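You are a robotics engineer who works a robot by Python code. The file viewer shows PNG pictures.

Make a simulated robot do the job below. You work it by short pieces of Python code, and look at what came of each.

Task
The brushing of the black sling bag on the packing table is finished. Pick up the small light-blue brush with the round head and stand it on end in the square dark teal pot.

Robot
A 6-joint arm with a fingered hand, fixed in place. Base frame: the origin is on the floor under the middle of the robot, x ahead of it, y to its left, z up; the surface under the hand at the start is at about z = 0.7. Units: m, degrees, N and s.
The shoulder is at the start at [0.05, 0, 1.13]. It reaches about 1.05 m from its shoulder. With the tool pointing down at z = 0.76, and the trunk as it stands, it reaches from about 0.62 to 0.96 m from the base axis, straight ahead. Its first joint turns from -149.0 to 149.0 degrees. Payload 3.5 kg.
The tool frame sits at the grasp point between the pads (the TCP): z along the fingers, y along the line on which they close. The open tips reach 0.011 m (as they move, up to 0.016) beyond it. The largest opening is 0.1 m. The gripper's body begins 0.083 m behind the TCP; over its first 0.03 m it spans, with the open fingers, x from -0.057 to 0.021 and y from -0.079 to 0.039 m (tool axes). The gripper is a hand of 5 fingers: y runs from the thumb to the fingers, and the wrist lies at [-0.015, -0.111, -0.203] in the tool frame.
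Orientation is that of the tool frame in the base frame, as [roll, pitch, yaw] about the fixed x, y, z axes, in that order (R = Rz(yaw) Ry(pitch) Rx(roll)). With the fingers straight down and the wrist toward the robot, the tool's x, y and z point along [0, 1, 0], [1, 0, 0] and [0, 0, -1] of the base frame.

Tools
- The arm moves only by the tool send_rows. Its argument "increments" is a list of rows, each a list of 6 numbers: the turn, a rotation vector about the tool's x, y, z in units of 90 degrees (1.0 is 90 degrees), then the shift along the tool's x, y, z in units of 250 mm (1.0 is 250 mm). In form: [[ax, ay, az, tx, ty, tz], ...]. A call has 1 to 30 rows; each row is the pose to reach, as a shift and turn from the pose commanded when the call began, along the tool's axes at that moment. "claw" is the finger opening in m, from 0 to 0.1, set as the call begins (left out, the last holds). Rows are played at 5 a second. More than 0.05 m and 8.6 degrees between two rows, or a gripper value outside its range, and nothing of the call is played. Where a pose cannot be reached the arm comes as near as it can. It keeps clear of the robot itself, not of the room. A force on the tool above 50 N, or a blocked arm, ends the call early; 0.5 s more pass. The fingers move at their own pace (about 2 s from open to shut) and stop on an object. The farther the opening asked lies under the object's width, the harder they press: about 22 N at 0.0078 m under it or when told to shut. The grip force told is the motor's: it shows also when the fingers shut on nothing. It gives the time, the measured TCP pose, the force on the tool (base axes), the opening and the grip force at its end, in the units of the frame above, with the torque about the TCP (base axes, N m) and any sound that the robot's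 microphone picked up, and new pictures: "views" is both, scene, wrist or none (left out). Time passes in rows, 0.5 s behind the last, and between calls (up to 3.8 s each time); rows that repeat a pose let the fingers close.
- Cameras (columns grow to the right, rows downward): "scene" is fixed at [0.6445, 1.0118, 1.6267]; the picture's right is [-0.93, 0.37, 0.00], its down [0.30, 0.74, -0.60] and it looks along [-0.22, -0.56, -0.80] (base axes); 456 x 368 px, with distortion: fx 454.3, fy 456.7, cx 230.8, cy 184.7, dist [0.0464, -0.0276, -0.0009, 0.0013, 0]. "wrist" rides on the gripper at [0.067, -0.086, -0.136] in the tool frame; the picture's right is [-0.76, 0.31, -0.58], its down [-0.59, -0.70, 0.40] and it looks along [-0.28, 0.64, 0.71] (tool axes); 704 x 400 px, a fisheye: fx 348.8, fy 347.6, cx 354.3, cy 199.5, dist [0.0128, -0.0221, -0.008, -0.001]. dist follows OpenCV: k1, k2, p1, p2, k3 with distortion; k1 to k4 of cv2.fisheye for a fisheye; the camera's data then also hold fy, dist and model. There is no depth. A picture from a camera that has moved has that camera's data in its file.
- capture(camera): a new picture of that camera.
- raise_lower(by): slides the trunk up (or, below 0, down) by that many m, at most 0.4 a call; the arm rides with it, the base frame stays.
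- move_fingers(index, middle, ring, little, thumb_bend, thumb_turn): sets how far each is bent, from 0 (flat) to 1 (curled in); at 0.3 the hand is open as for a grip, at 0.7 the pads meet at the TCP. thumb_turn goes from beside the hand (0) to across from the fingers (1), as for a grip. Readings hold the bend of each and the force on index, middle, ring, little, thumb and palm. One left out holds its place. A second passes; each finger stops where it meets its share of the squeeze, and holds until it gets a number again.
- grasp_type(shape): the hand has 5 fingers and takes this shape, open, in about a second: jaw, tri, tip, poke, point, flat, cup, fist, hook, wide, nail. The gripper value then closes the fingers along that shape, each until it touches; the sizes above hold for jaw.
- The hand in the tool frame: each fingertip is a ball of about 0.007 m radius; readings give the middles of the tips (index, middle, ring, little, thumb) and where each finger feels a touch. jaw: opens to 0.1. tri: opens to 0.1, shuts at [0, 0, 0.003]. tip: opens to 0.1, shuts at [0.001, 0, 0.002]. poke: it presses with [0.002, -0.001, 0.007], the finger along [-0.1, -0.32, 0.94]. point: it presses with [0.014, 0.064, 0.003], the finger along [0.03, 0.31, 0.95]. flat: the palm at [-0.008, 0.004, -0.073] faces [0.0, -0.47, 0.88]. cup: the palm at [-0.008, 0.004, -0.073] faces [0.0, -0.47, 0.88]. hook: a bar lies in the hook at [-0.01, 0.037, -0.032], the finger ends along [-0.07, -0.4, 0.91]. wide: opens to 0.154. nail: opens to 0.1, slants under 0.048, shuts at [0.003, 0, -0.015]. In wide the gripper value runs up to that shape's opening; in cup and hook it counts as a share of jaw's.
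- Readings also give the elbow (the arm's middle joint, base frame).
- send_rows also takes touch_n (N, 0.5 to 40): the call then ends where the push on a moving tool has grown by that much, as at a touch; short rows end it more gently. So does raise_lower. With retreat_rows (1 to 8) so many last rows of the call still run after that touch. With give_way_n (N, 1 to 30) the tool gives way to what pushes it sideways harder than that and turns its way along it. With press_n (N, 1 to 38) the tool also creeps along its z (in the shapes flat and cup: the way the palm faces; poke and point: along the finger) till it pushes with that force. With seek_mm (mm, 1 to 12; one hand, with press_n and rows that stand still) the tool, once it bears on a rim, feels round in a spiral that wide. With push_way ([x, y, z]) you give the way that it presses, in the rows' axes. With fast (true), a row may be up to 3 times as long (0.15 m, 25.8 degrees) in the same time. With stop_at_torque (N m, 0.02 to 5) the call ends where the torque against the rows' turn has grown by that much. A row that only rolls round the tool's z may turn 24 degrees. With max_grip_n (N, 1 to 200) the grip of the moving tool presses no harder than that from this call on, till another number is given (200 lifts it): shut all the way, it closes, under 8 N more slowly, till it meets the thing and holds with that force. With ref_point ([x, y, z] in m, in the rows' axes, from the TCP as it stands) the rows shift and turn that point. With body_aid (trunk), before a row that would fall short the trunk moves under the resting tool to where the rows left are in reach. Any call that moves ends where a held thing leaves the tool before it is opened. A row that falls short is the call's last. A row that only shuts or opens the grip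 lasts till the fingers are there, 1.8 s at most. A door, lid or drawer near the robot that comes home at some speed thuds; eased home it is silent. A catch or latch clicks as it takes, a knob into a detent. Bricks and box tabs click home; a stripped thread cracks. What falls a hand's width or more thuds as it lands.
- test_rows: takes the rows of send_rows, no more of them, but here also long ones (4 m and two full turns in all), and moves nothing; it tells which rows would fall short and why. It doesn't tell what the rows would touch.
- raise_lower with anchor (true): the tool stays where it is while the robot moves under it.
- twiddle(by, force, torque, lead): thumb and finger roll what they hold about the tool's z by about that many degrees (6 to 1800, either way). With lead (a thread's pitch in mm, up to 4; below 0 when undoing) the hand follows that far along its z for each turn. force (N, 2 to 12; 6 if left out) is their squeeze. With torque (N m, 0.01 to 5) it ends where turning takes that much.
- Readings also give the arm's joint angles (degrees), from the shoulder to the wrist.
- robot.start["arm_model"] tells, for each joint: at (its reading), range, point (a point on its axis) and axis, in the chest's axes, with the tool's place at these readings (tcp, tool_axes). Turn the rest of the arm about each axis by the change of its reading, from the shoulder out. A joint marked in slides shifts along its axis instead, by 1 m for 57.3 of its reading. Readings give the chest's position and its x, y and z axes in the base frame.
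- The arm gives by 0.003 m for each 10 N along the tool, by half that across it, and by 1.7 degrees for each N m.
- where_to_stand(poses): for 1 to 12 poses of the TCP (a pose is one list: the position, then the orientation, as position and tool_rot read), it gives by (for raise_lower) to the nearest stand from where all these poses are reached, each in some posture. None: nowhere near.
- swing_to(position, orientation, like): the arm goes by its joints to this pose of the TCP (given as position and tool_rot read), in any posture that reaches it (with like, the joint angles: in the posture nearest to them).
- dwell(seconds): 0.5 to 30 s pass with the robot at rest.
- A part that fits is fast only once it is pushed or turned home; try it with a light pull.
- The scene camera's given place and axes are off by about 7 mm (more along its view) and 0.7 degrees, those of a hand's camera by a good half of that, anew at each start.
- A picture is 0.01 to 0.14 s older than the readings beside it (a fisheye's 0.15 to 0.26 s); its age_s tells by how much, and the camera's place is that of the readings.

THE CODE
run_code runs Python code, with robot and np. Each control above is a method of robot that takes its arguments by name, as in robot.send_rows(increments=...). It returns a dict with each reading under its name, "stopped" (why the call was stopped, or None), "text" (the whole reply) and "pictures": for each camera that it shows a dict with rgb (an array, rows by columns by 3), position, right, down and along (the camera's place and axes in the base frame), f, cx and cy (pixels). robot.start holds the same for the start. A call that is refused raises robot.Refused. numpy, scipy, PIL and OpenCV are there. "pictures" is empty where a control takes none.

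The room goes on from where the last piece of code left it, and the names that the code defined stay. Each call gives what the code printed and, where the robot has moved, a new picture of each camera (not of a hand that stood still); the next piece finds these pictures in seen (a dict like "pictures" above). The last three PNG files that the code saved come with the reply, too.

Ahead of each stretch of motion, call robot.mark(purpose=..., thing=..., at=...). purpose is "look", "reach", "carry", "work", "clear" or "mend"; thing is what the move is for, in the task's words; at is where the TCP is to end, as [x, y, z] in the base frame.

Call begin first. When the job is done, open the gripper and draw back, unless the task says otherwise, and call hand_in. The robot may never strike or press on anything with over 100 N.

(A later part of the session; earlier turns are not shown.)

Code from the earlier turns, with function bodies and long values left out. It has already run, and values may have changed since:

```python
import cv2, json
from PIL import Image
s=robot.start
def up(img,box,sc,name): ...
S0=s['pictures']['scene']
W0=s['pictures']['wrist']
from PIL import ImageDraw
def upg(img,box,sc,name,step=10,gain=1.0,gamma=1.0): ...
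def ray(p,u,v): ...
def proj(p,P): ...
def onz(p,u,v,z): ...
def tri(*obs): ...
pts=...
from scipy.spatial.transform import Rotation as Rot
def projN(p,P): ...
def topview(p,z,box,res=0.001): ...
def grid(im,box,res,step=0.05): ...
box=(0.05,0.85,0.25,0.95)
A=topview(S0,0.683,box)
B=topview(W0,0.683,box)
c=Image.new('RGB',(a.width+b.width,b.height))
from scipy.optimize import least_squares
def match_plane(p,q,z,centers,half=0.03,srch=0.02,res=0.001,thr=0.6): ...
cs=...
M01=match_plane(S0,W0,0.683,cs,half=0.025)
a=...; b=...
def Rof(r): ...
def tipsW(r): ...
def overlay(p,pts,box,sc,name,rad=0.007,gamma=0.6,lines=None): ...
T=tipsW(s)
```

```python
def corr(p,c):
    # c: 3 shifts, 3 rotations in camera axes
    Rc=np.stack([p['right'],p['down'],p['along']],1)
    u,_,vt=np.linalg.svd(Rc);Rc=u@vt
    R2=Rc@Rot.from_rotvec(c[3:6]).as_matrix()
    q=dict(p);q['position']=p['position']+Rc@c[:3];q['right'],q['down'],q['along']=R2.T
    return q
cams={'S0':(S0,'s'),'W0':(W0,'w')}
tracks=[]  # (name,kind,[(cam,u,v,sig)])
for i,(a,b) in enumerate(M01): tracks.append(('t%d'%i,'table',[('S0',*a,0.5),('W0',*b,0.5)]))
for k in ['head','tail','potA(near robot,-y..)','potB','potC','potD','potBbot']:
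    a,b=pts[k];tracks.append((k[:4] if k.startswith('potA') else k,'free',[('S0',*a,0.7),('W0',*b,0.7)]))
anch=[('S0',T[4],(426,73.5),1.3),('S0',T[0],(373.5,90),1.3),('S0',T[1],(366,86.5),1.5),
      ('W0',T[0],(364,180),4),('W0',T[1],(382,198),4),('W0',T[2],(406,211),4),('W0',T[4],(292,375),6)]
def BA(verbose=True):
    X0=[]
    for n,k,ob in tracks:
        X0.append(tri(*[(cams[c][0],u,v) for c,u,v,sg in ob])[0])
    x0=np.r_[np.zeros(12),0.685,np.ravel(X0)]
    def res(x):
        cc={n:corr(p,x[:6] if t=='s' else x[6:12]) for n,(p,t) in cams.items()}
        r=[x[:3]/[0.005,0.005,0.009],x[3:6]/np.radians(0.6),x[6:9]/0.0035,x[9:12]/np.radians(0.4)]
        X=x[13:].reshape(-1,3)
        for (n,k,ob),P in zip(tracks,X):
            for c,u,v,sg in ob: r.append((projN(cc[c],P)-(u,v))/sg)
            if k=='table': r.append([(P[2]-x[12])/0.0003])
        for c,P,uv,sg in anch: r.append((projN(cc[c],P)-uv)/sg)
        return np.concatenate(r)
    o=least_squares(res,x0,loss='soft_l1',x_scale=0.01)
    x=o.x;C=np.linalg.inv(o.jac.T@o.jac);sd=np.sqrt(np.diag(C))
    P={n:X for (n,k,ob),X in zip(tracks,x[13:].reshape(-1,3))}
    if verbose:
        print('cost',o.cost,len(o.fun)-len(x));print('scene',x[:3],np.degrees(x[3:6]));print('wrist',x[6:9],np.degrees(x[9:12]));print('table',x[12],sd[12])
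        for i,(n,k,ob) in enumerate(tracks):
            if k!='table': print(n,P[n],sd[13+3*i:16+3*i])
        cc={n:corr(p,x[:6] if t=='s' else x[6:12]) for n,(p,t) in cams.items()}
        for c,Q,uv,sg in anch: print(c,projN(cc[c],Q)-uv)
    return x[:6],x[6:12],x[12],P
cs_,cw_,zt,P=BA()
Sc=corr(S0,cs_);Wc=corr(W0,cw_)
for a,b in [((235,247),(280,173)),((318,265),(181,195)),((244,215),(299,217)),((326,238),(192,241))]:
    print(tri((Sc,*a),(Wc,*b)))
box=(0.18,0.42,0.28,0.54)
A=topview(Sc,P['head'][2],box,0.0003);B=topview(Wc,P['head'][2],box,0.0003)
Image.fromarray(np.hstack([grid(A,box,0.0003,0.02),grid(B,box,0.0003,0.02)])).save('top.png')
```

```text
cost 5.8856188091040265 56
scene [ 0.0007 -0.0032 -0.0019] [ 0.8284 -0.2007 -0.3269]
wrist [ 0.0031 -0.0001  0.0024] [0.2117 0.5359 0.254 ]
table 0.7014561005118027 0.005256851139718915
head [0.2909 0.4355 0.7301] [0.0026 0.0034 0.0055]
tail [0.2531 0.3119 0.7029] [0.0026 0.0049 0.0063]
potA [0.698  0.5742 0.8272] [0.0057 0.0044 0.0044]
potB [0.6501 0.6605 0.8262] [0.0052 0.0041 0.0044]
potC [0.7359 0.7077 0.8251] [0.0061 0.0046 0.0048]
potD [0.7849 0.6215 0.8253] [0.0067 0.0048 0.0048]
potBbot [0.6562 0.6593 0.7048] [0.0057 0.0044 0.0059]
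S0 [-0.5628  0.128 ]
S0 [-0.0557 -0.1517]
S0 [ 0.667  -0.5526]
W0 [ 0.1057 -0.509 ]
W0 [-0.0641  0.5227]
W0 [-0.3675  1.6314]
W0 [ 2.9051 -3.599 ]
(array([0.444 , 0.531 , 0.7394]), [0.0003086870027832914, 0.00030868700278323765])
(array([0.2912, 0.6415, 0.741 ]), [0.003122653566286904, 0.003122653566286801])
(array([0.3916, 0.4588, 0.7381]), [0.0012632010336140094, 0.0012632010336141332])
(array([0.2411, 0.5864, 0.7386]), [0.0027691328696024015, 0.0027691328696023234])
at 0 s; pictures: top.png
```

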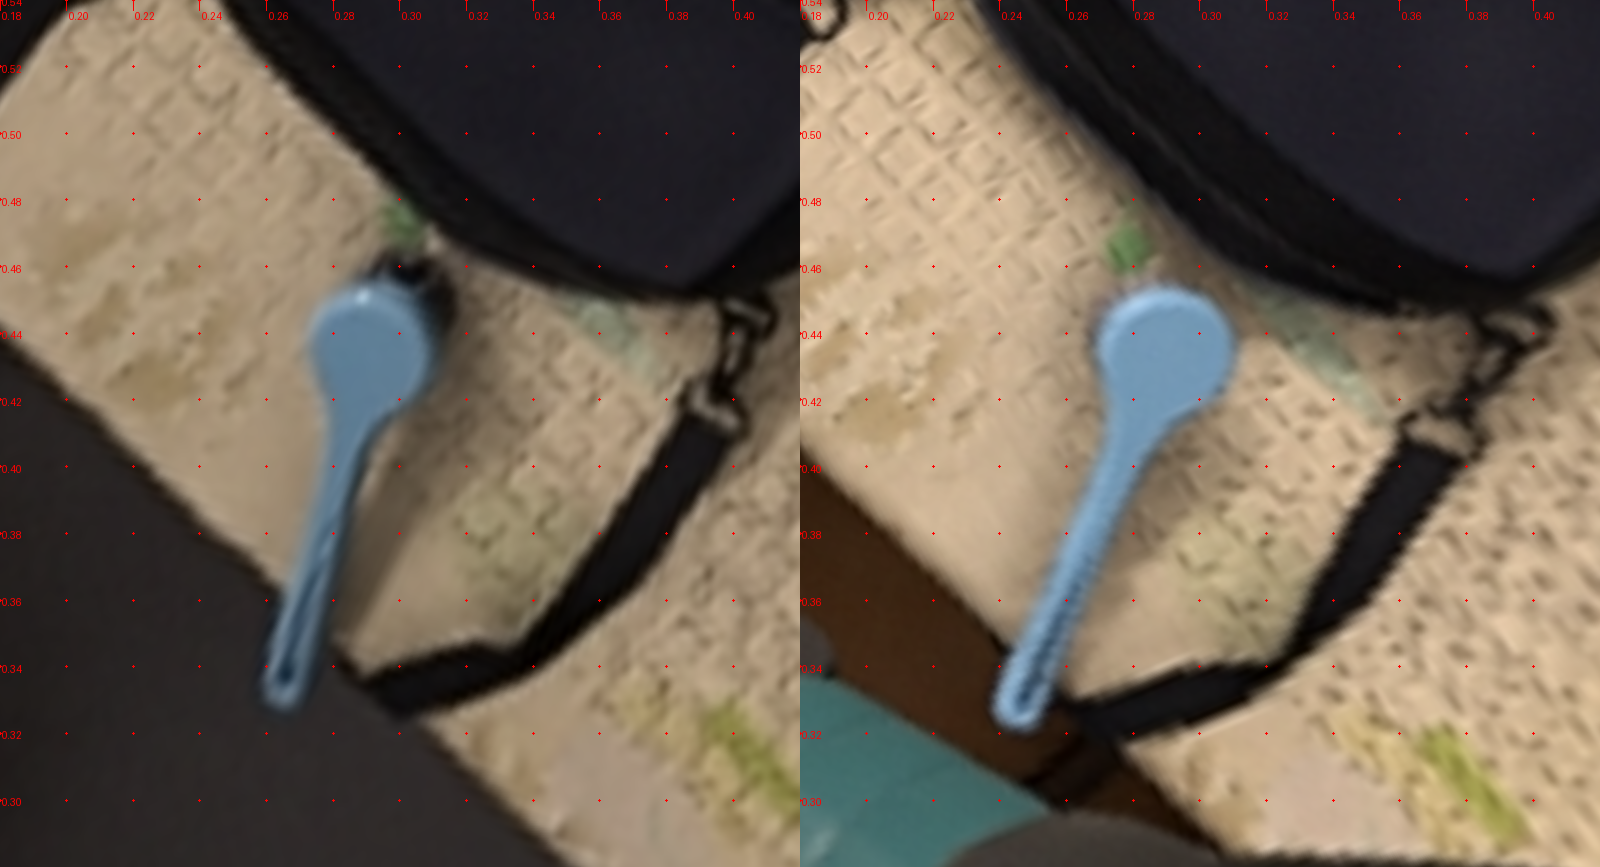

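```python
from scipy.spatial.transform import Slerp
from scipy.interpolate import CubicSpline
cmdP=np.array(s['position']);cmdR=Rof(s)
def frame(az,tilt):
    # tool z leans 'tilt' deg from straight down toward azimuth az (negative: away from it); y level, to the right of az
    u=np.array([np.cos(np.radians(az)),np.sin(np.radians(az)),0]);k=np.array([0,0,1.]);t=np.radians(tilt)
    z=u*np.sin(t)-k*np.cos(t);y=np.cross(u,k);x=np.cross(y,z)
    return np.stack([x,y,z],1)
def rows_of(poses,P0=None,R0=None):
    P0=cmdP if P0 is None else P0;R0=cmdR if R0 is None else R0
    out=[];pp,pr=P0,R0;mx=0;ma=0
    for Pp,Rr in poses:
        out.append([float(v) for v in np.r_[Rot.from_matrix(R0.T@Rr).as_rotvec()/(np.pi/2),R0.T@(Pp-P0)/0.25]])
        mx=max(mx,np.linalg.norm(Pp-pp));ma=max(ma,np.degrees(Rot.from_matrix(pr.T@Rr).magnitude()));pp,pr=Pp,Rr
    print('rows',len(out),'max step',round(mx,4),round(ma,2))
    return out
def ease(t): return 0.5-0.5*np.cos(np.pi*t)
def bez(C,t):
    C=np.array(C,float)
    while len(C)>1: C=C[:-1]*(1-t)+C[1:]*t
    return C[0]
def slerp(Ra,Rb,t): return Ra@Rot.from_rotvec(t*Rot.from_matrix(Ra.T@Rb).as_rotvec()).as_matrix()
def pose6(Pp,Rr): return [float(v) for v in np.r_[Pp,Rot.from_matrix(Rr).as_euler('xyz',degrees=True)]]
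def show(r):
    print(r['text'])
dvec=P['head']-P['tail'];azb=np.degrees(np.arctan2(dvec[1],dvec[0]));print(azb,np.degrees(np.arcsin(dvec[2]/np.linalg.norm(dvec))),np.linalg.norm(dvec))
Rg=frame(azb,-28);G=P['head']+np.array([0,0,-0.006])
pre=G-0.08*Rg[:,2]
n=13
path1=[(bez([cmdP,pre-0.10*Rg[:,2],pre],ease(i/n)),slerp(cmdR,Rg,ease(i/n))) for i in range(1,n+1)]
potc=np.mean([P[k] for k in('potA','potB','potC','potD')],0)
u=P['potC']-P['potA'];azp=np.degrees(np.arctan2(u[1],u[0]));print(potc,azp)
u=np.array([np.cos(np.radians(azp)),np.sin(np.radians(azp)),0])
Rp=frame(azp,42);Pp=potc+0.018*u+[0,0,0.01]
rest=[(G,Rg),(G+[0,0,0.1],Rg),((G+Pp)/2+[0,0,0.2],slerp(Rg,Rp,0.6)),(Pp+[0,0,0.16],Rp),(Pp,Rp),(Pp-0.12*Rp[:,2]+[0,0,0.05],Rp)]
print(robot.test_rows(increments=rows_of(path1+rest))['text'])
print(robot.where_to_stand(poses=[pose6(*q) for q in rest])['text'])
```

```text
72.98265775587998 11.870624284838547 0.13206902709234894
[0.7172 0.641  0.8259] 74.11239183092964
rows 19 max step 0.2885 42.0
every row is in reach
fingertips at the last pose, as now bent (base frame): [[0.755, 0.569, 0.979], [0.754, 0.559, 0.965], [0.75, 0.544, 0.957], [0.739, 0.521, 0.962], [0.646, 0.597, 0.973]]
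by: 0.0
at 0 s; pictures: scene, wrist
```

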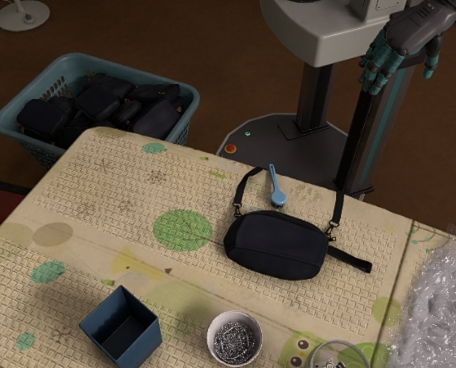

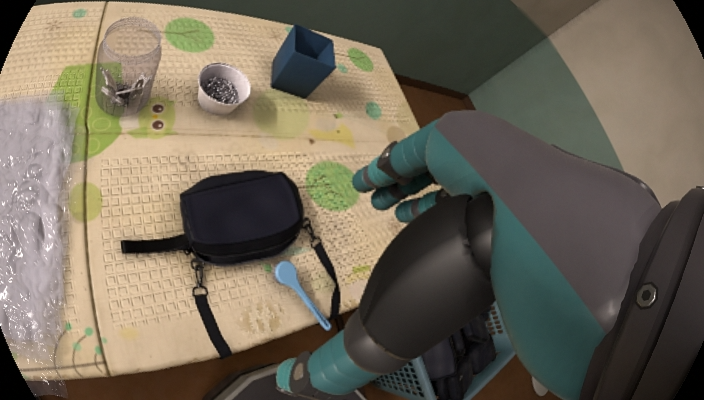

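```python
def go(poses,**kw):
    global cmdP,cmdR
    r=robot.send_rows(increments=rows_of(poses),**kw)
    if r['stopped']: cmdP,cmdR=np.array(r['position']),Rof(r)
    else: cmdP,cmdR=poses[-1]
    print(r['text']);return r
rows_of(path1)
robot.mark(purpose='reach',thing='small light-blue brush',at=[float(v) for v in G])
r=robot.grasp_type(shape='tri');print(r['text'])
r1=go(path1,claw=0.064)
```

```text
rows 13 max step 0.0487 3.94
clock: 0.9
position: [0.1309, 0.5193, 1.1043]
tool_rot: [180.0, 0.0, 89.9]
force: [0.3, 0.4, 0.5]
ft_torque: [-0.02, -0.02, 0.02]
gripper_width: 0.0998
grip_force: 0.1
shape: tri
bend: [0.31, 0.3, 0.9, 0.92, 0.29, 0.98]
finger forces: [0.0, 0.0, 0.0, 0.0, 0.0, 0.0]
fingertips: [[0.0091, 0.0549, -0.0001], [-0.0086, 0.0563, 0.0046], [-0.0237, -0.0147, -0.0354], [-0.0335, -0.0143, -0.043], [-0.0003, -0.057, 0.0033]]
joint angles: [-93.3, 109.5, 0.0, 3.0, -39.0, -107.4, 80.5]
elbow: [0.0286, 0.4065, 1.2752]
trunk travel left (down, up): [-0.625, 0.085]
chest position: [-0.002, 0.003, 1.1299]
chest axes: [[1.0, 0.0, 0.0019], [0.0, 1.0, -0.0018], [-0.0019, 0.0018, 1.0]]
rows 13 max step 0.0487 3.94
clock: 4.4
position: [0.3028, 0.4696, 0.7948]
tool_rot: [180.0, 27.8, 73.0]
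force: [-0.4, -0.6, 0.3]
ft_torque: [0.04, -0.01, -0.01]
gripper_width: 0.064
grip_force: 0.0
shape: tri
bend: [0.45, 0.45, 0.94, 0.96, 0.44, 0.99]
finger forces: [0.0, 0.0, 0.0, 0.0, 0.0, 0.1]
fingertips: [[0.0096, 0.0394, 0.0039], [-0.0089, 0.0387, 0.0039], [-0.0229, -0.0168, -0.0415], [-0.0335, -0.0162, -0.0487], [0.0, -0.0407, 0.0021]]
joint angles: [-73.5, 76.2, 0.0, 8.1, -37.6, -101.4, 81.9]
elbow: [0.1943, 0.4815, 1.006]
joints allow a turn about the tool's z of: [20.0, -130.0]
trunk travel left (down, up): [-0.625, 0.085]
chest position: [-0.0015, 0.0032, 1.1299]
chest axes: [[1.0, 0.0, 0.0014], [0.0, 1.0, -0.0019], [-0.0014, 0.0019, 1.0]]
at 4 s; pictures: scene, wrist
```

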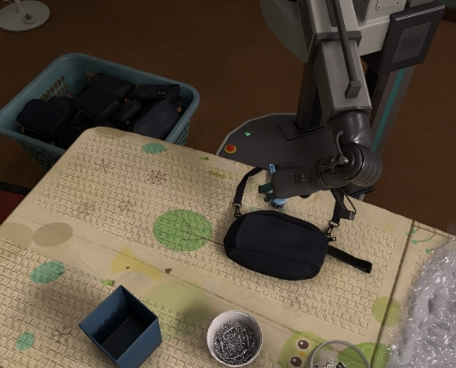

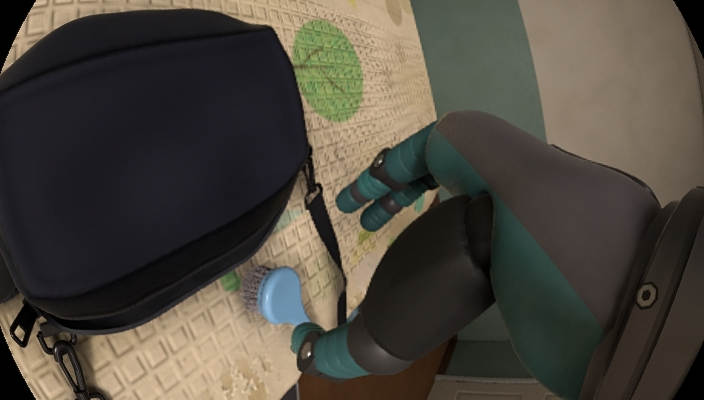

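```python
W1=seen['wrist'];S1=seen['scene']
print({k:v for k,v in W1.items() if k!='rgb'})
W1c=corr(W1,cw_)
def circle(c,n,r,N=40):
    n=n/np.linalg.norm(n);a=np.cross(n,[0.3,0.5,0.1]);a/=np.linalg.norm(a);b=np.cross(n,a)
    t=np.linspace(0,2*np.pi,N);return c+r*(np.outer(np.cos(t),a)+np.outer(np.sin(t),b))
ax=dvec/np.linalg.norm(dvec);lat=np.cross(ax,[0,0,1]);lat/=np.linalg.norm(lat);nb=np.cross(lat,ax)
overlay(W1c,list(tipsW(r1)),(210,175,400,385),5,'a.png',lines=[circle(P['head'],nb,0.0195),[P['head'],P['tail']]],gamma=0.8)
upg(W1['rgb'],(225,250,325,340),11,'b.png')
box=(0.12,0.66,0.26,0.62)
A=topview(Wc,zt,box,0.0007);B=topview(W1c,zt,box,0.0007)
Image.fromarray(np.hstack([grid(A,box,0.0007),grid(B,box,0.0007)])).save('top.png')
```

```text
{'position': array([0.2548, 0.6118, 0.8821]), 'right': array([ 0.1745, -0.4718,  0.8642]), 'down': array([-0.8784, -0.4712, -0.0799]), 'along': array([ 0.4449, -0.7452, -0.4967]), 'f': 348.8, 'cx': 354.3, 'cy': 199.5, 'fy': 347.6, 'dist': array([ 0.0128, -0.0221, -0.008 , -0.001 ]), 'model': 'fisheye', 'age_s': 0.243}
at 4 s; pictures: a.png, b.png, top.png
```

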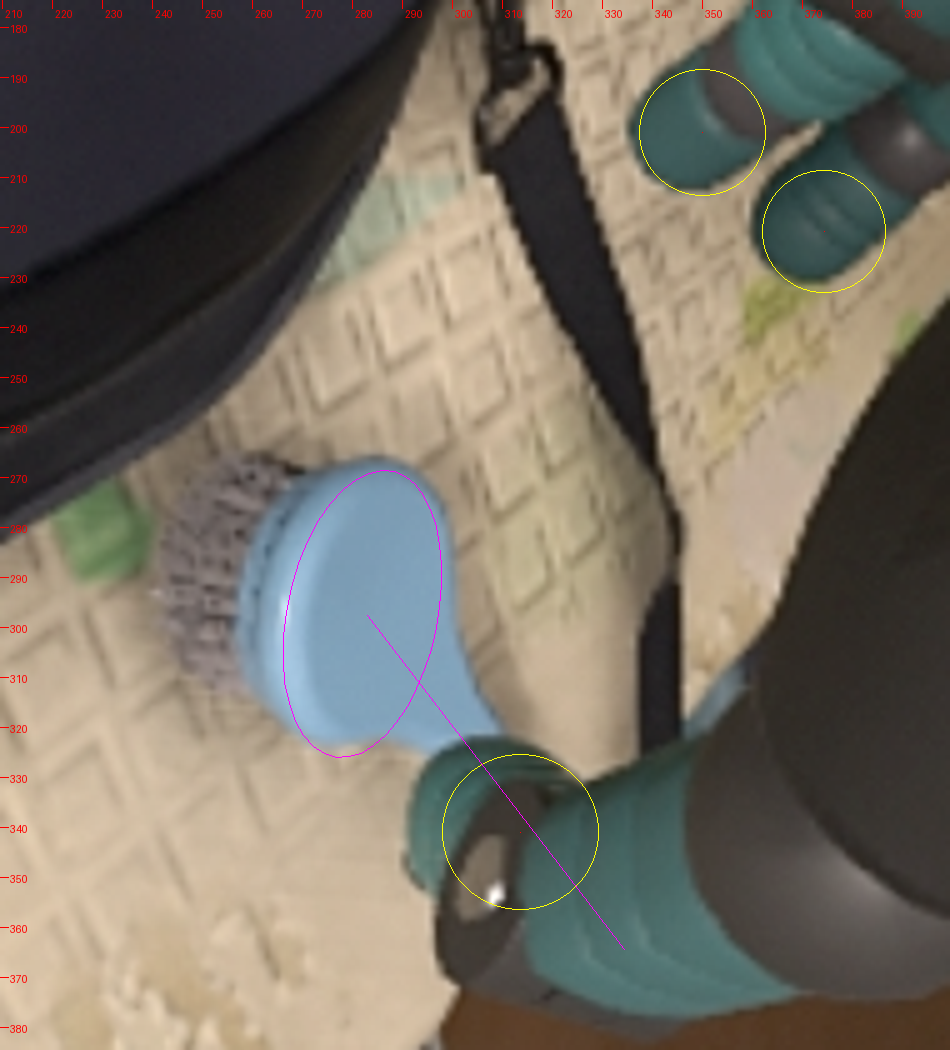

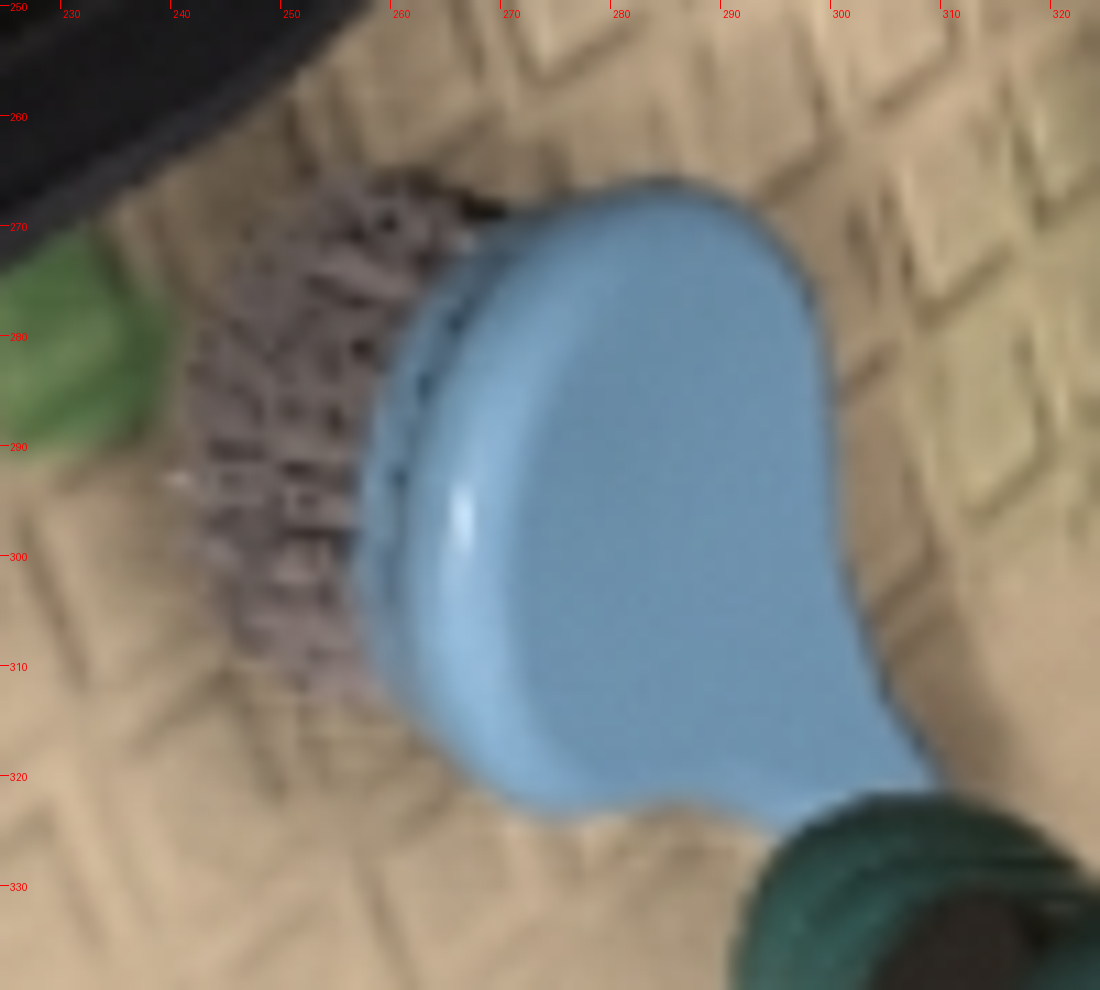

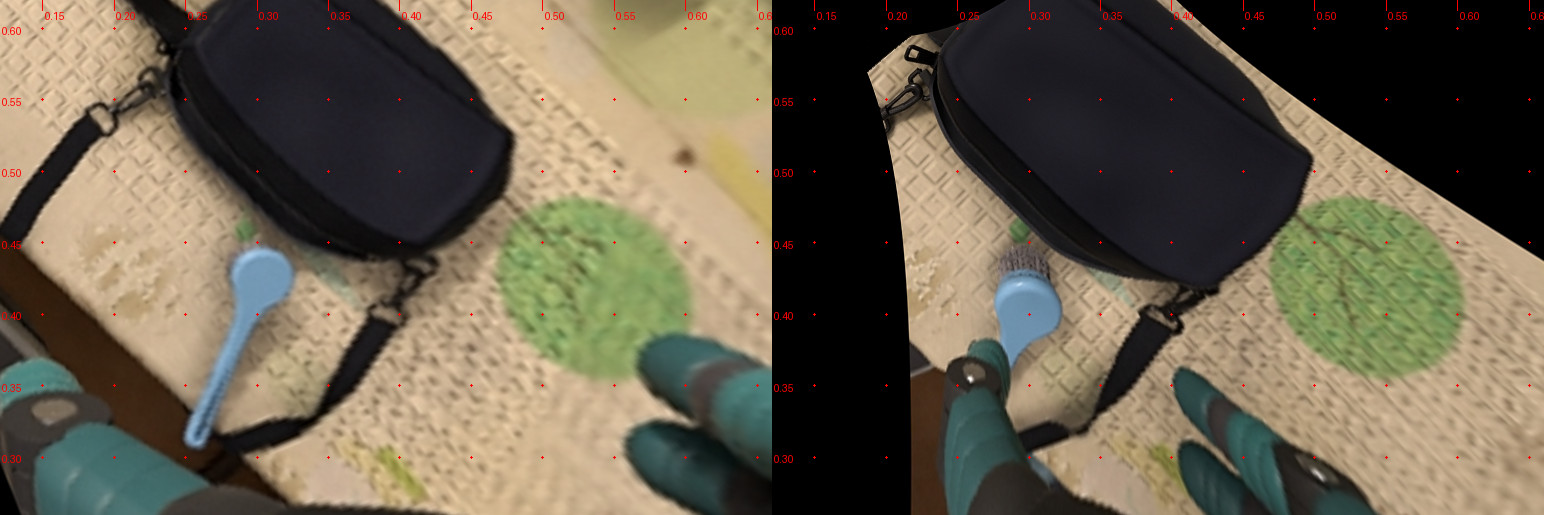

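```python
cams['W1']=(W1,'w')
m=match_plane(Wc,W1c,zt,[(0.5,0.46),(0.5,0.38),(0.58,0.45),(0.53,0.42),(0.395,0.305),(0.33,0.37),(0.235,0.44),(0.245,0.47),(0.44,0.40)],half=0.016,srch=0.008,res=0.0005,thr=0.7)
for i,(a,b) in enumerate(m): tracks.append(('u%d'%i,'table',[('W0',*a,0.6),('W1',*b,0.8)]))
tracks.append(('green','table',[('W0',267,267.3,0.6),('W1',230.3,281,1.0)]))
for i,t in enumerate(tracks):
    if t[0]=='head': t[2].append(('W1',283,295,1.5))
T1=tipsW(r1)
anch+= [('W1',T1[0],(347.5,200.5),4),('W1',T1[1],(372,219),4)]
cs_,cw_,zt,P=BA()
Sc=corr(S0,cs_);Wc=corr(W0,cw_);W1c=corr(W1,cw_)
dvec=P['head']-P['tail'];ax=dvec/np.linalg.norm(dvec);lat=np.cross(ax,[0,0,1]);lat/=np.linalg.norm(lat);nb=np.cross(lat,ax)
print(np.degrees(np.arctan2(dvec[1],dvec[0])),np.degrees(np.arcsin(ax[2])))
H=P['head']
overlay(W1c,[],(225,250,325,340),10,'a.png',lines=[circle(H+0.001*nb,nb,0.016),circle(H-0.003*nb,nb,0.019),circle(H-0.010*nb,nb,0.017),circle(H-0.024*nb,nb,0.016),[H,P['tail']]],gamma=0.8)
```

```text
0.5 0.46 0.71 2.0 -0.2
0.5 0.38 0.88 0.4 1.3
0.58 0.45 0.92 0.9 1.0
0.53 0.42 0.72 0.6 1.2
0.395 0.305 0.51 -7.0 7.2
0.33 0.37 0.86 1.6 1.3
0.235 0.44 0.89 2.3 1.0
0.245 0.47 0.93 1.8 0.6
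0.44 0.4 0.62 -0.5 3.2
cost 8.084240373220197 78
scene [ 0.0019 -0.003  -0.0058] [ 0.8071 -0.3806 -0.3857]
wrist [0.003  0.0007 0.0021] [0.3654 0.5954 0.1866]
table 0.7004356166941346 0.0015943004859471734
head [0.2925 0.4348 0.7292] [0.0014 0.0022 0.0022]
tail [0.2549 0.3106 0.7015] [0.0018 0.0028 0.0036]
potA [0.7007 0.5749 0.8269] [0.0026 0.0028 0.0024]
potB [0.6524 0.6614 0.8258] [0.0025 0.0026 0.0024]
potC [0.7385 0.709  0.8248] [0.0028 0.0029 0.0027]
potD [0.788  0.6226 0.8252] [0.0028 0.0031 0.0027]
potBbot [0.6587 0.6602 0.704 ] [0.0027 0.0028 0.003 ]
S0 [-0.2993  0.4689]
S0 [0.256  0.1343]
S0 [ 1.0247 -0.2612]
W0 [-0.1726 -0.8427]
W0 [-0.3928  0.2332]
W0 [-0.7416  1.3629]
W0 [ 2.4681 -4.598 ]
W1 [2.2305 0.081 ]
W1 [1.9688 1.3751]
73.15860145170407 12.03139646876383
at 4 s; pictures: a.png
```

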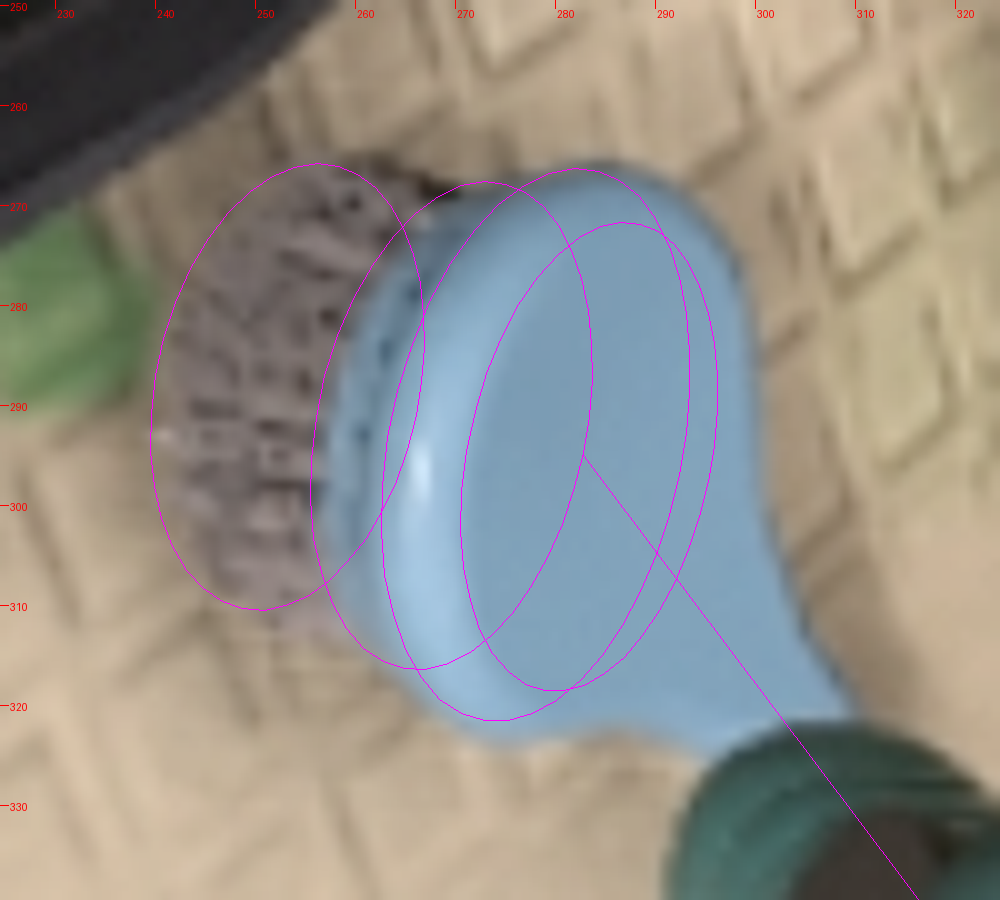

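```python
D=H-0.002*nb
Rg=frame(73.15,-28)
G=D+0.006*Rg[:,2]
print(G, G+np.array(r1['fingertips'])@Rg.T)
robot.mark(purpose='reach',thing='small light-blue brush',at=[float(v) for v in G])
n=6
p0,R0=cmdP.copy(),cmdR.copy()
r2=go([(bez([p0,G-0.04*Rg[:,2],G],ease(i/n)),slerp(R0,Rg,ease(i/n))) for i in range(1,n+1)])
```

```text
[0.2918 0.4325 0.7219] [[0.3315 0.4274 0.7139]
 [0.3261 0.412  0.7226]
 [0.2755 0.4366 0.7693]
 [0.2744 0.4307 0.7806]
 [0.2526 0.4433 0.72  ]]
rows 6 max step 0.021 0.04
clock: 6.0
position: [0.2937, 0.4314, 0.722]
tool_rot: [180.0, 27.8, 73.0]
force: [-0.9, -0.7, -0.4]
ft_torque: [-0.01, 0.01, 0.03]
gripper_width: 0.064
grip_force: 0.0
shape: tri
bend: [0.45, 0.45, 0.94, 0.96, 0.44, 0.99]
finger forces: [0.0, 0.0, 0.0, 0.0, 0.0, 0.0]
fingertips: [[0.0096, 0.0394, 0.0039], [-0.0089, 0.0387, 0.0039], [-0.0229, -0.0168, -0.0415], [-0.0335, -0.0162, -0.0487], [0.0, -0.0407, 0.0021]]
joint angles: [-73.4, 68.6, 0.0, 7.2, -37.0, -95.3, 86.4]
elbow: [0.1834, 0.4514, 0.9479]
joints allow a turn about the tool's z of: [30.0, -140.0]
trunk travel left (down, up): [-0.625, 0.085]
chest position: [-0.0016, 0.0031, 1.1299]
chest axes: [[1.0, 0.0, 0.0015], [0.0, 1.0, -0.0018], [-0.0015, 0.0018, 1.0]]
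at 6 s; pictures: scene, wrist
```

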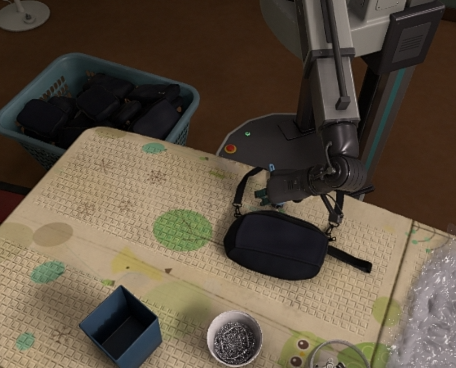

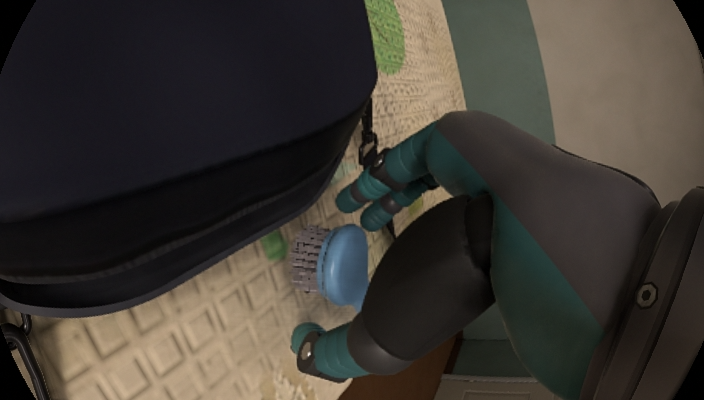

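```python
W2=seen['wrist'];W2c=corr(W2,cw_)
overlay(W2c,list(tipsW(r2)[[0,1,4]]),(260,175,420,385),5,'a.png',lines=[circle(H+0.002*nb,nb,0.016),circle(D,nb,0.02),circle(H-0.010*nb,nb,0.017),circle(H-0.024*nb,nb,0.016),[H,P['tail']]],gamma=0.6)
print(Rof(r2).T@(D-np.array(r2['position'])))
```

```text
[ 0.0005 -0.0021 -0.0061]
at 6 s; pictures: a.png
```

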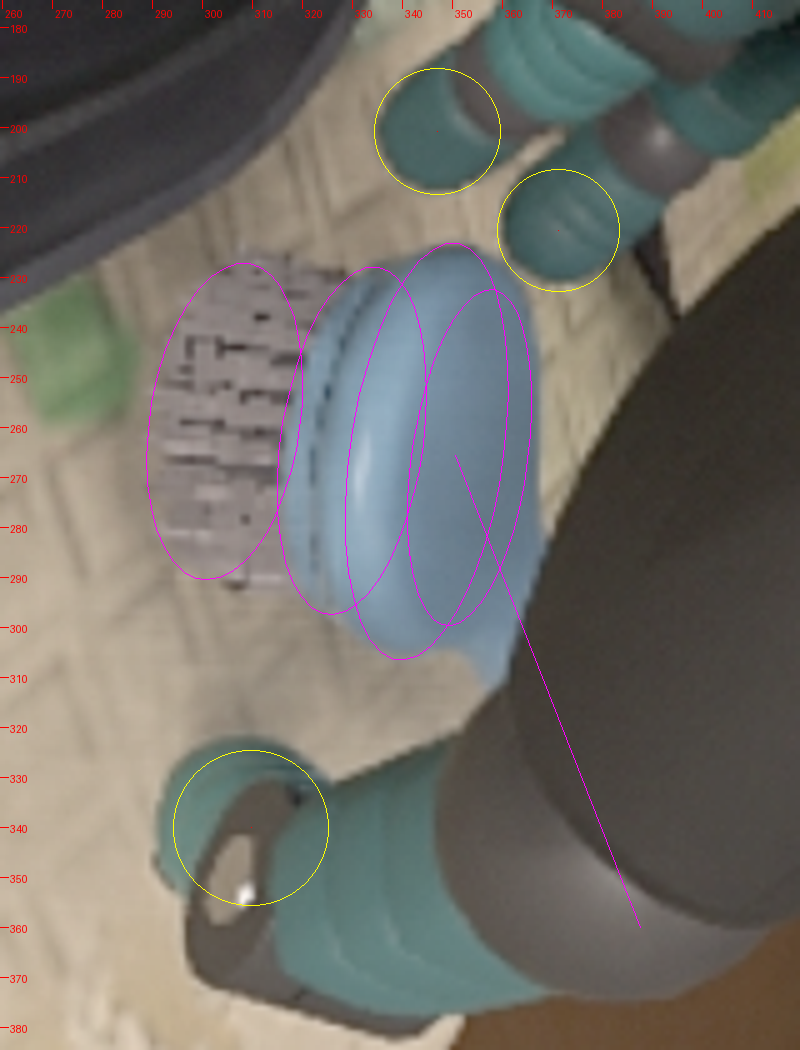

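```python
r3=go([(cmdP,cmdR)],claw=0.0,max_grip_n=12)
```

```text
rows 1 max step 0 0
clock: 8.1
position: [0.2937, 0.4314, 0.7221]
tool_rot: [180.0, 27.8, 73.0]
force: [-0.6, 0.5, -0.2]
mean force: [0.08, -0.22, 0.08]
ft_torque: [0.01, 0.0, 0.01]
gripper_width: 0.032
grip_force: 9.3
shape: tri
bend: [0.6, 0.59, 0.97, 1.0, 0.55, 1.0]
finger forces: [4.5, 4.1, 0.0, 0.0, 8.4, 0.0]
fingertips: [[0.0087, 0.0199, 0.0035], [-0.0095, 0.0208, 0.0045], [-0.0228, -0.0172, -0.0461], [-0.0314, -0.0173, -0.0547], [0.0002, -0.0276, 0.0027]]
touch: [[0.0077, 0.0157, -0.0029], [-0.0057, 0.0161, 0.0016], -, -, [0.0011, -0.0233, 0.0019]]
joint angles: [-73.4, 68.6, 0.0, 7.2, -37.0, -95.3, 86.4]
elbow: [0.1834, 0.4514, 0.9479]
joints allow a turn about the tool's z of: [30.0, -140.0]
trunk travel left (down, up): [-0.625, 0.085]
chest position: [-0.0016, 0.0031, 1.1299]
chest axes: [[1.0, 0.0, 0.0015], [0.0, 1.0, -0.0018], [-0.0015, 0.0018, 1.0]]
at 8 s; pictures: scene, wrist
```

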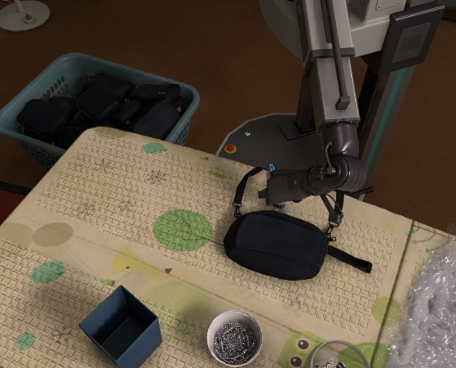

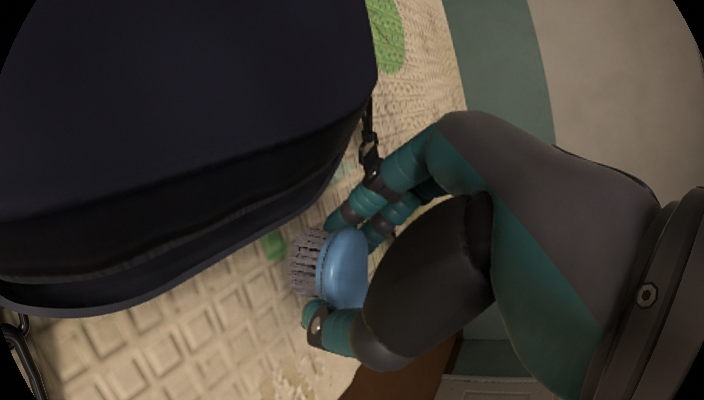

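```python
R3=Rof(r3)
D_t=np.array([0.0005,-0.0036,-0.0061]);tail_t=D_t+R3.T@(P['tail']-0.004*ax-D);tail_t[1]=-0.0036
print(tail_t,np.linalg.norm(tail_t-D_t))
potc=np.mean([P[k] for k in('potA','potB','potC','potD')],0)
u=P['potC']-P['potA'];azp=np.degrees(np.arctan2(u[1],u[0]));u=np.array([np.cos(np.radians(azp)),np.sin(np.radians(azp)),0])
Rp=frame(azp,43)
foot=np.r_[potc[:2]+0.002*u[:2],0.704]
Pf=foot-Rp@tail_t
b=Rp@(D_t-tail_t);print('final TCP',Pf,'lean',np.degrees(np.arctan2(b@u,b[2])),potc,azp)
hov=Pf+[0,0,0.15]
def trap(t,a=0.3):
    ts=np.linspace(0,1,1001);v=np.minimum(1,np.minimum(ts,1-ts)/a);v=0.5-0.5*np.cos(np.pi*v);c=np.cumsum(v);return np.interp(t,ts,c/c[-1])
def arc(C,n,a=0.3):
    ts=np.linspace(0,1,400);Q=np.array([bez(C,t) for t in ts]);L=np.r_[0,np.cumsum(np.linalg.norm(np.diff(Q,axis=0),axis=1))]
    ss=[trap(i/n,a) for i in range(1,n+1)]
    return [bez(C,np.interp(q*L[-1],L,ts)) for q in ss],ss
p0,R0=cmdP.copy(),cmdR.copy()
C=[p0,p0+[0.0,0.0,0.22],hov+[-0.17,-0.09,0.07],hov]
Q,ss=arc(C,21,0.28)
def rs(q): return ease(np.clip((q-0.04)/0.9,0,1))
path2=[(q,slerp(R0,Rp,rs(t))) for q,t in zip(Q,ss)]
for q,Rr in path2: print(q,q+Rr@tail_t)
print(robot.test_rows(increments=rows_of(path2+[(Pf,Rp)]))['text']);rows_of(path2)
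```

```text
[-0.1057 -0.0036  0.0799] 0.13670376765066938
final TCP [0.7301 0.6649 0.8346] lean 8.006835808421881 [0.7199 0.642  0.8257] 74.25504908218356
[0.2918 0.4325 0.7229] [0.2504 0.3083 0.702 ]
[0.2919 0.4325 0.7297] [0.2506 0.3083 0.7087]
[0.2929 0.4331 0.7461] [0.2515 0.3088 0.7252]
[0.2969 0.4352 0.7733] [0.2556 0.3111 0.7516]
[0.3068 0.4405 0.8085] [0.2658 0.317  0.7829]
[0.3239 0.4495 0.8456] [0.2835 0.3278 0.812 ]
[0.3466 0.4616 0.8795] [0.3073 0.3432 0.8345]
[0.3736 0.4759 0.9091] [0.3361 0.3631 0.8504]
[0.4037 0.4919 0.9346] [0.3688 0.3873 0.8609]
[0.4362 0.5091 0.9559] [0.4047 0.4154 0.8675]
[0.4705 0.5273 0.9733] [0.443  0.4466 0.8718]
[0.5061 0.5462 0.987 ] [0.4829 0.4795 0.8747]
[0.5427 0.5656 0.9969] [0.5236 0.5129 0.8767]
[0.5799 0.5853 1.003 ] [0.5646 0.5451 0.8776]
[0.6175 0.6052 1.0052] [0.6051 0.575  0.8767]
[0.6544 0.6248 1.0034] [0.6439 0.601  0.8734]
[0.6865 0.6418 0.9981] [0.6768 0.6207 0.8676]
[0.7101 0.6543 0.9918] [0.7004 0.6333 0.8613]
[0.7238 0.6616 0.9871] [0.7142 0.6406 0.8565]
[0.7293 0.6645 0.9849] [0.7196 0.6435 0.8543]
[0.7301 0.6649 0.9846] [0.7205 0.6439 0.854 ]
rows 22 max step 0.15 8.17
every row is in reach
fingertips at the last pose, as now bent (base frame): [[0.752, 0.667, 0.838], [0.75, 0.654, 0.826], [0.7, 0.622, 0.853], [0.698, 0.61, 0.854], [0.704, 0.673, 0.833]]
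rows 21 max step 0.0426 8.17
at 8 s; pictures: scene, wrist
```

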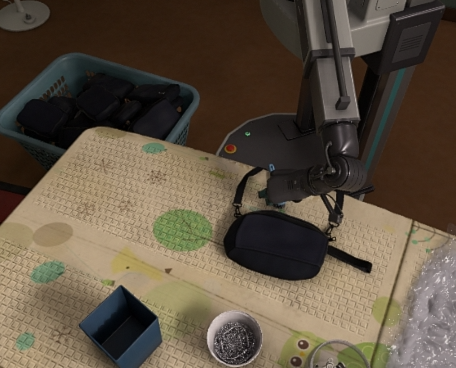

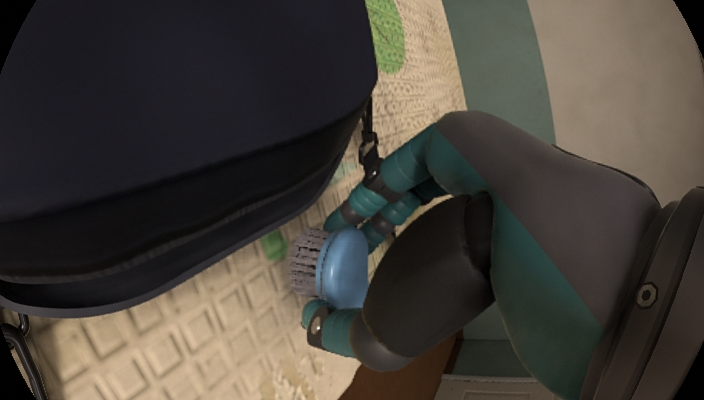

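```python
robot.mark(purpose='carry',thing='small light-blue brush',at=[float(v) for v in Pf])
r4=go(path2)
```

```text
rows 21 max step 0.0426 8.17
clock: 13.6
position: [0.7308, 0.6634, 0.9847]
tool_rot: [179.6, -42.8, 74.6]
force: [0.2, -0.5, -1.0]
ft_torque: [0.01, 0.03, 0.01]
gripper_width: 0.0322
grip_force: 12.0
shape: tri
bend: [0.62, 0.6, 1.0, 1.0, 0.55, 1.0]
finger forces: [5.7, 4.8, 0.1, 0.1, 10.6, 0.0]
fingertips: [[0.0087, 0.019, 0.0021], [-0.0087, 0.0194, 0.0043], [-0.0222, -0.0186, -0.0554], [-0.0316, -0.0166, -0.0632], [0.0002, -0.0276, 0.0027]]
touch: [[0.0086, 0.0167, -0.0019], [-0.007, 0.0161, 0.001], -, -, [0.0014, -0.023, 0.0016]]
joint angles: [-45.7, 89.6, 0.0, 16.4, -24.8, -39.6, 88.1]
elbow: [0.5165, 0.4769, 1.1255]
joints allow a turn about the tool's z of: [30.0, -30.0]
trunk travel left (down, up): [-0.625, 0.085]
chest position: [-0.0004, 0.0015, 1.1292]
chest axes: [[1.0, 0.0, 0.0006], [0.0, 1.0, -0.0019], [-0.0006, 0.0019, 1.0]]
at 14 s; pictures: scene, wrist
```

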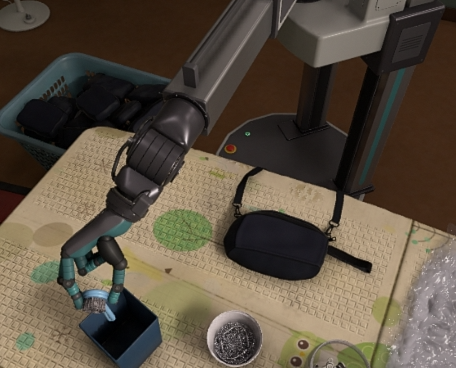

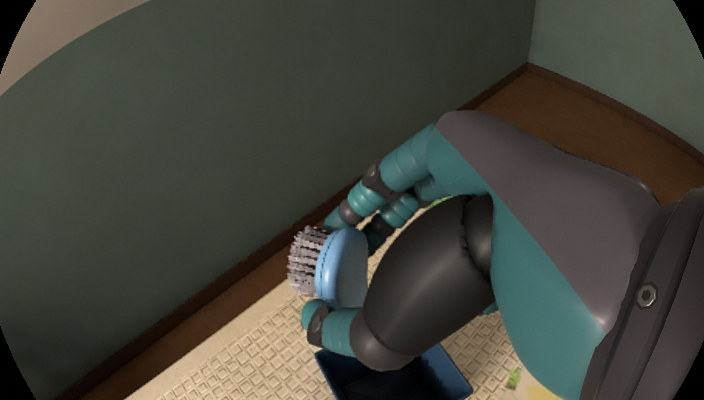

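```python
W4=seen['wrist'];S4=seen['scene'];W4c=corr(W4,cw_);S4c=corr(S4,cs_)
ax_t=R3.T@ax;nb_t=R3.T@nb
def brush_lines(r):
    Rr=Rof(r);p=np.array(r['position']);d=p+Rr@D_t;n_=Rr@nb_t
    return [circle(d,n_,0.02),circle(d-0.022*n_,n_,0.016),[d,p+Rr@tail_t]]
rim=[P[k] for k in('potA','potB','potC','potD','potA')]
rimL=[np.array([a+(b-a)*t for a,b in zip(rim[:-1],rim[1:]) for t in np.linspace(0,1,8)])]
overlay(S4c,list(tipsW(r4)),(50,230,175,368),8,'a.png',lines=brush_lines(r4)+rimL)
overlay(W4c,list(tipsW(r4)[[0,1,4]]),(270,190,500,400),5,'b.png',lines=brush_lines(r4)+rimL)
upg(S4['rgb'],(50,230,175,368),8,'c.png',gamma=0.6)
```

```text
at 14 s; pictures: a.png, b.png, c.png
```

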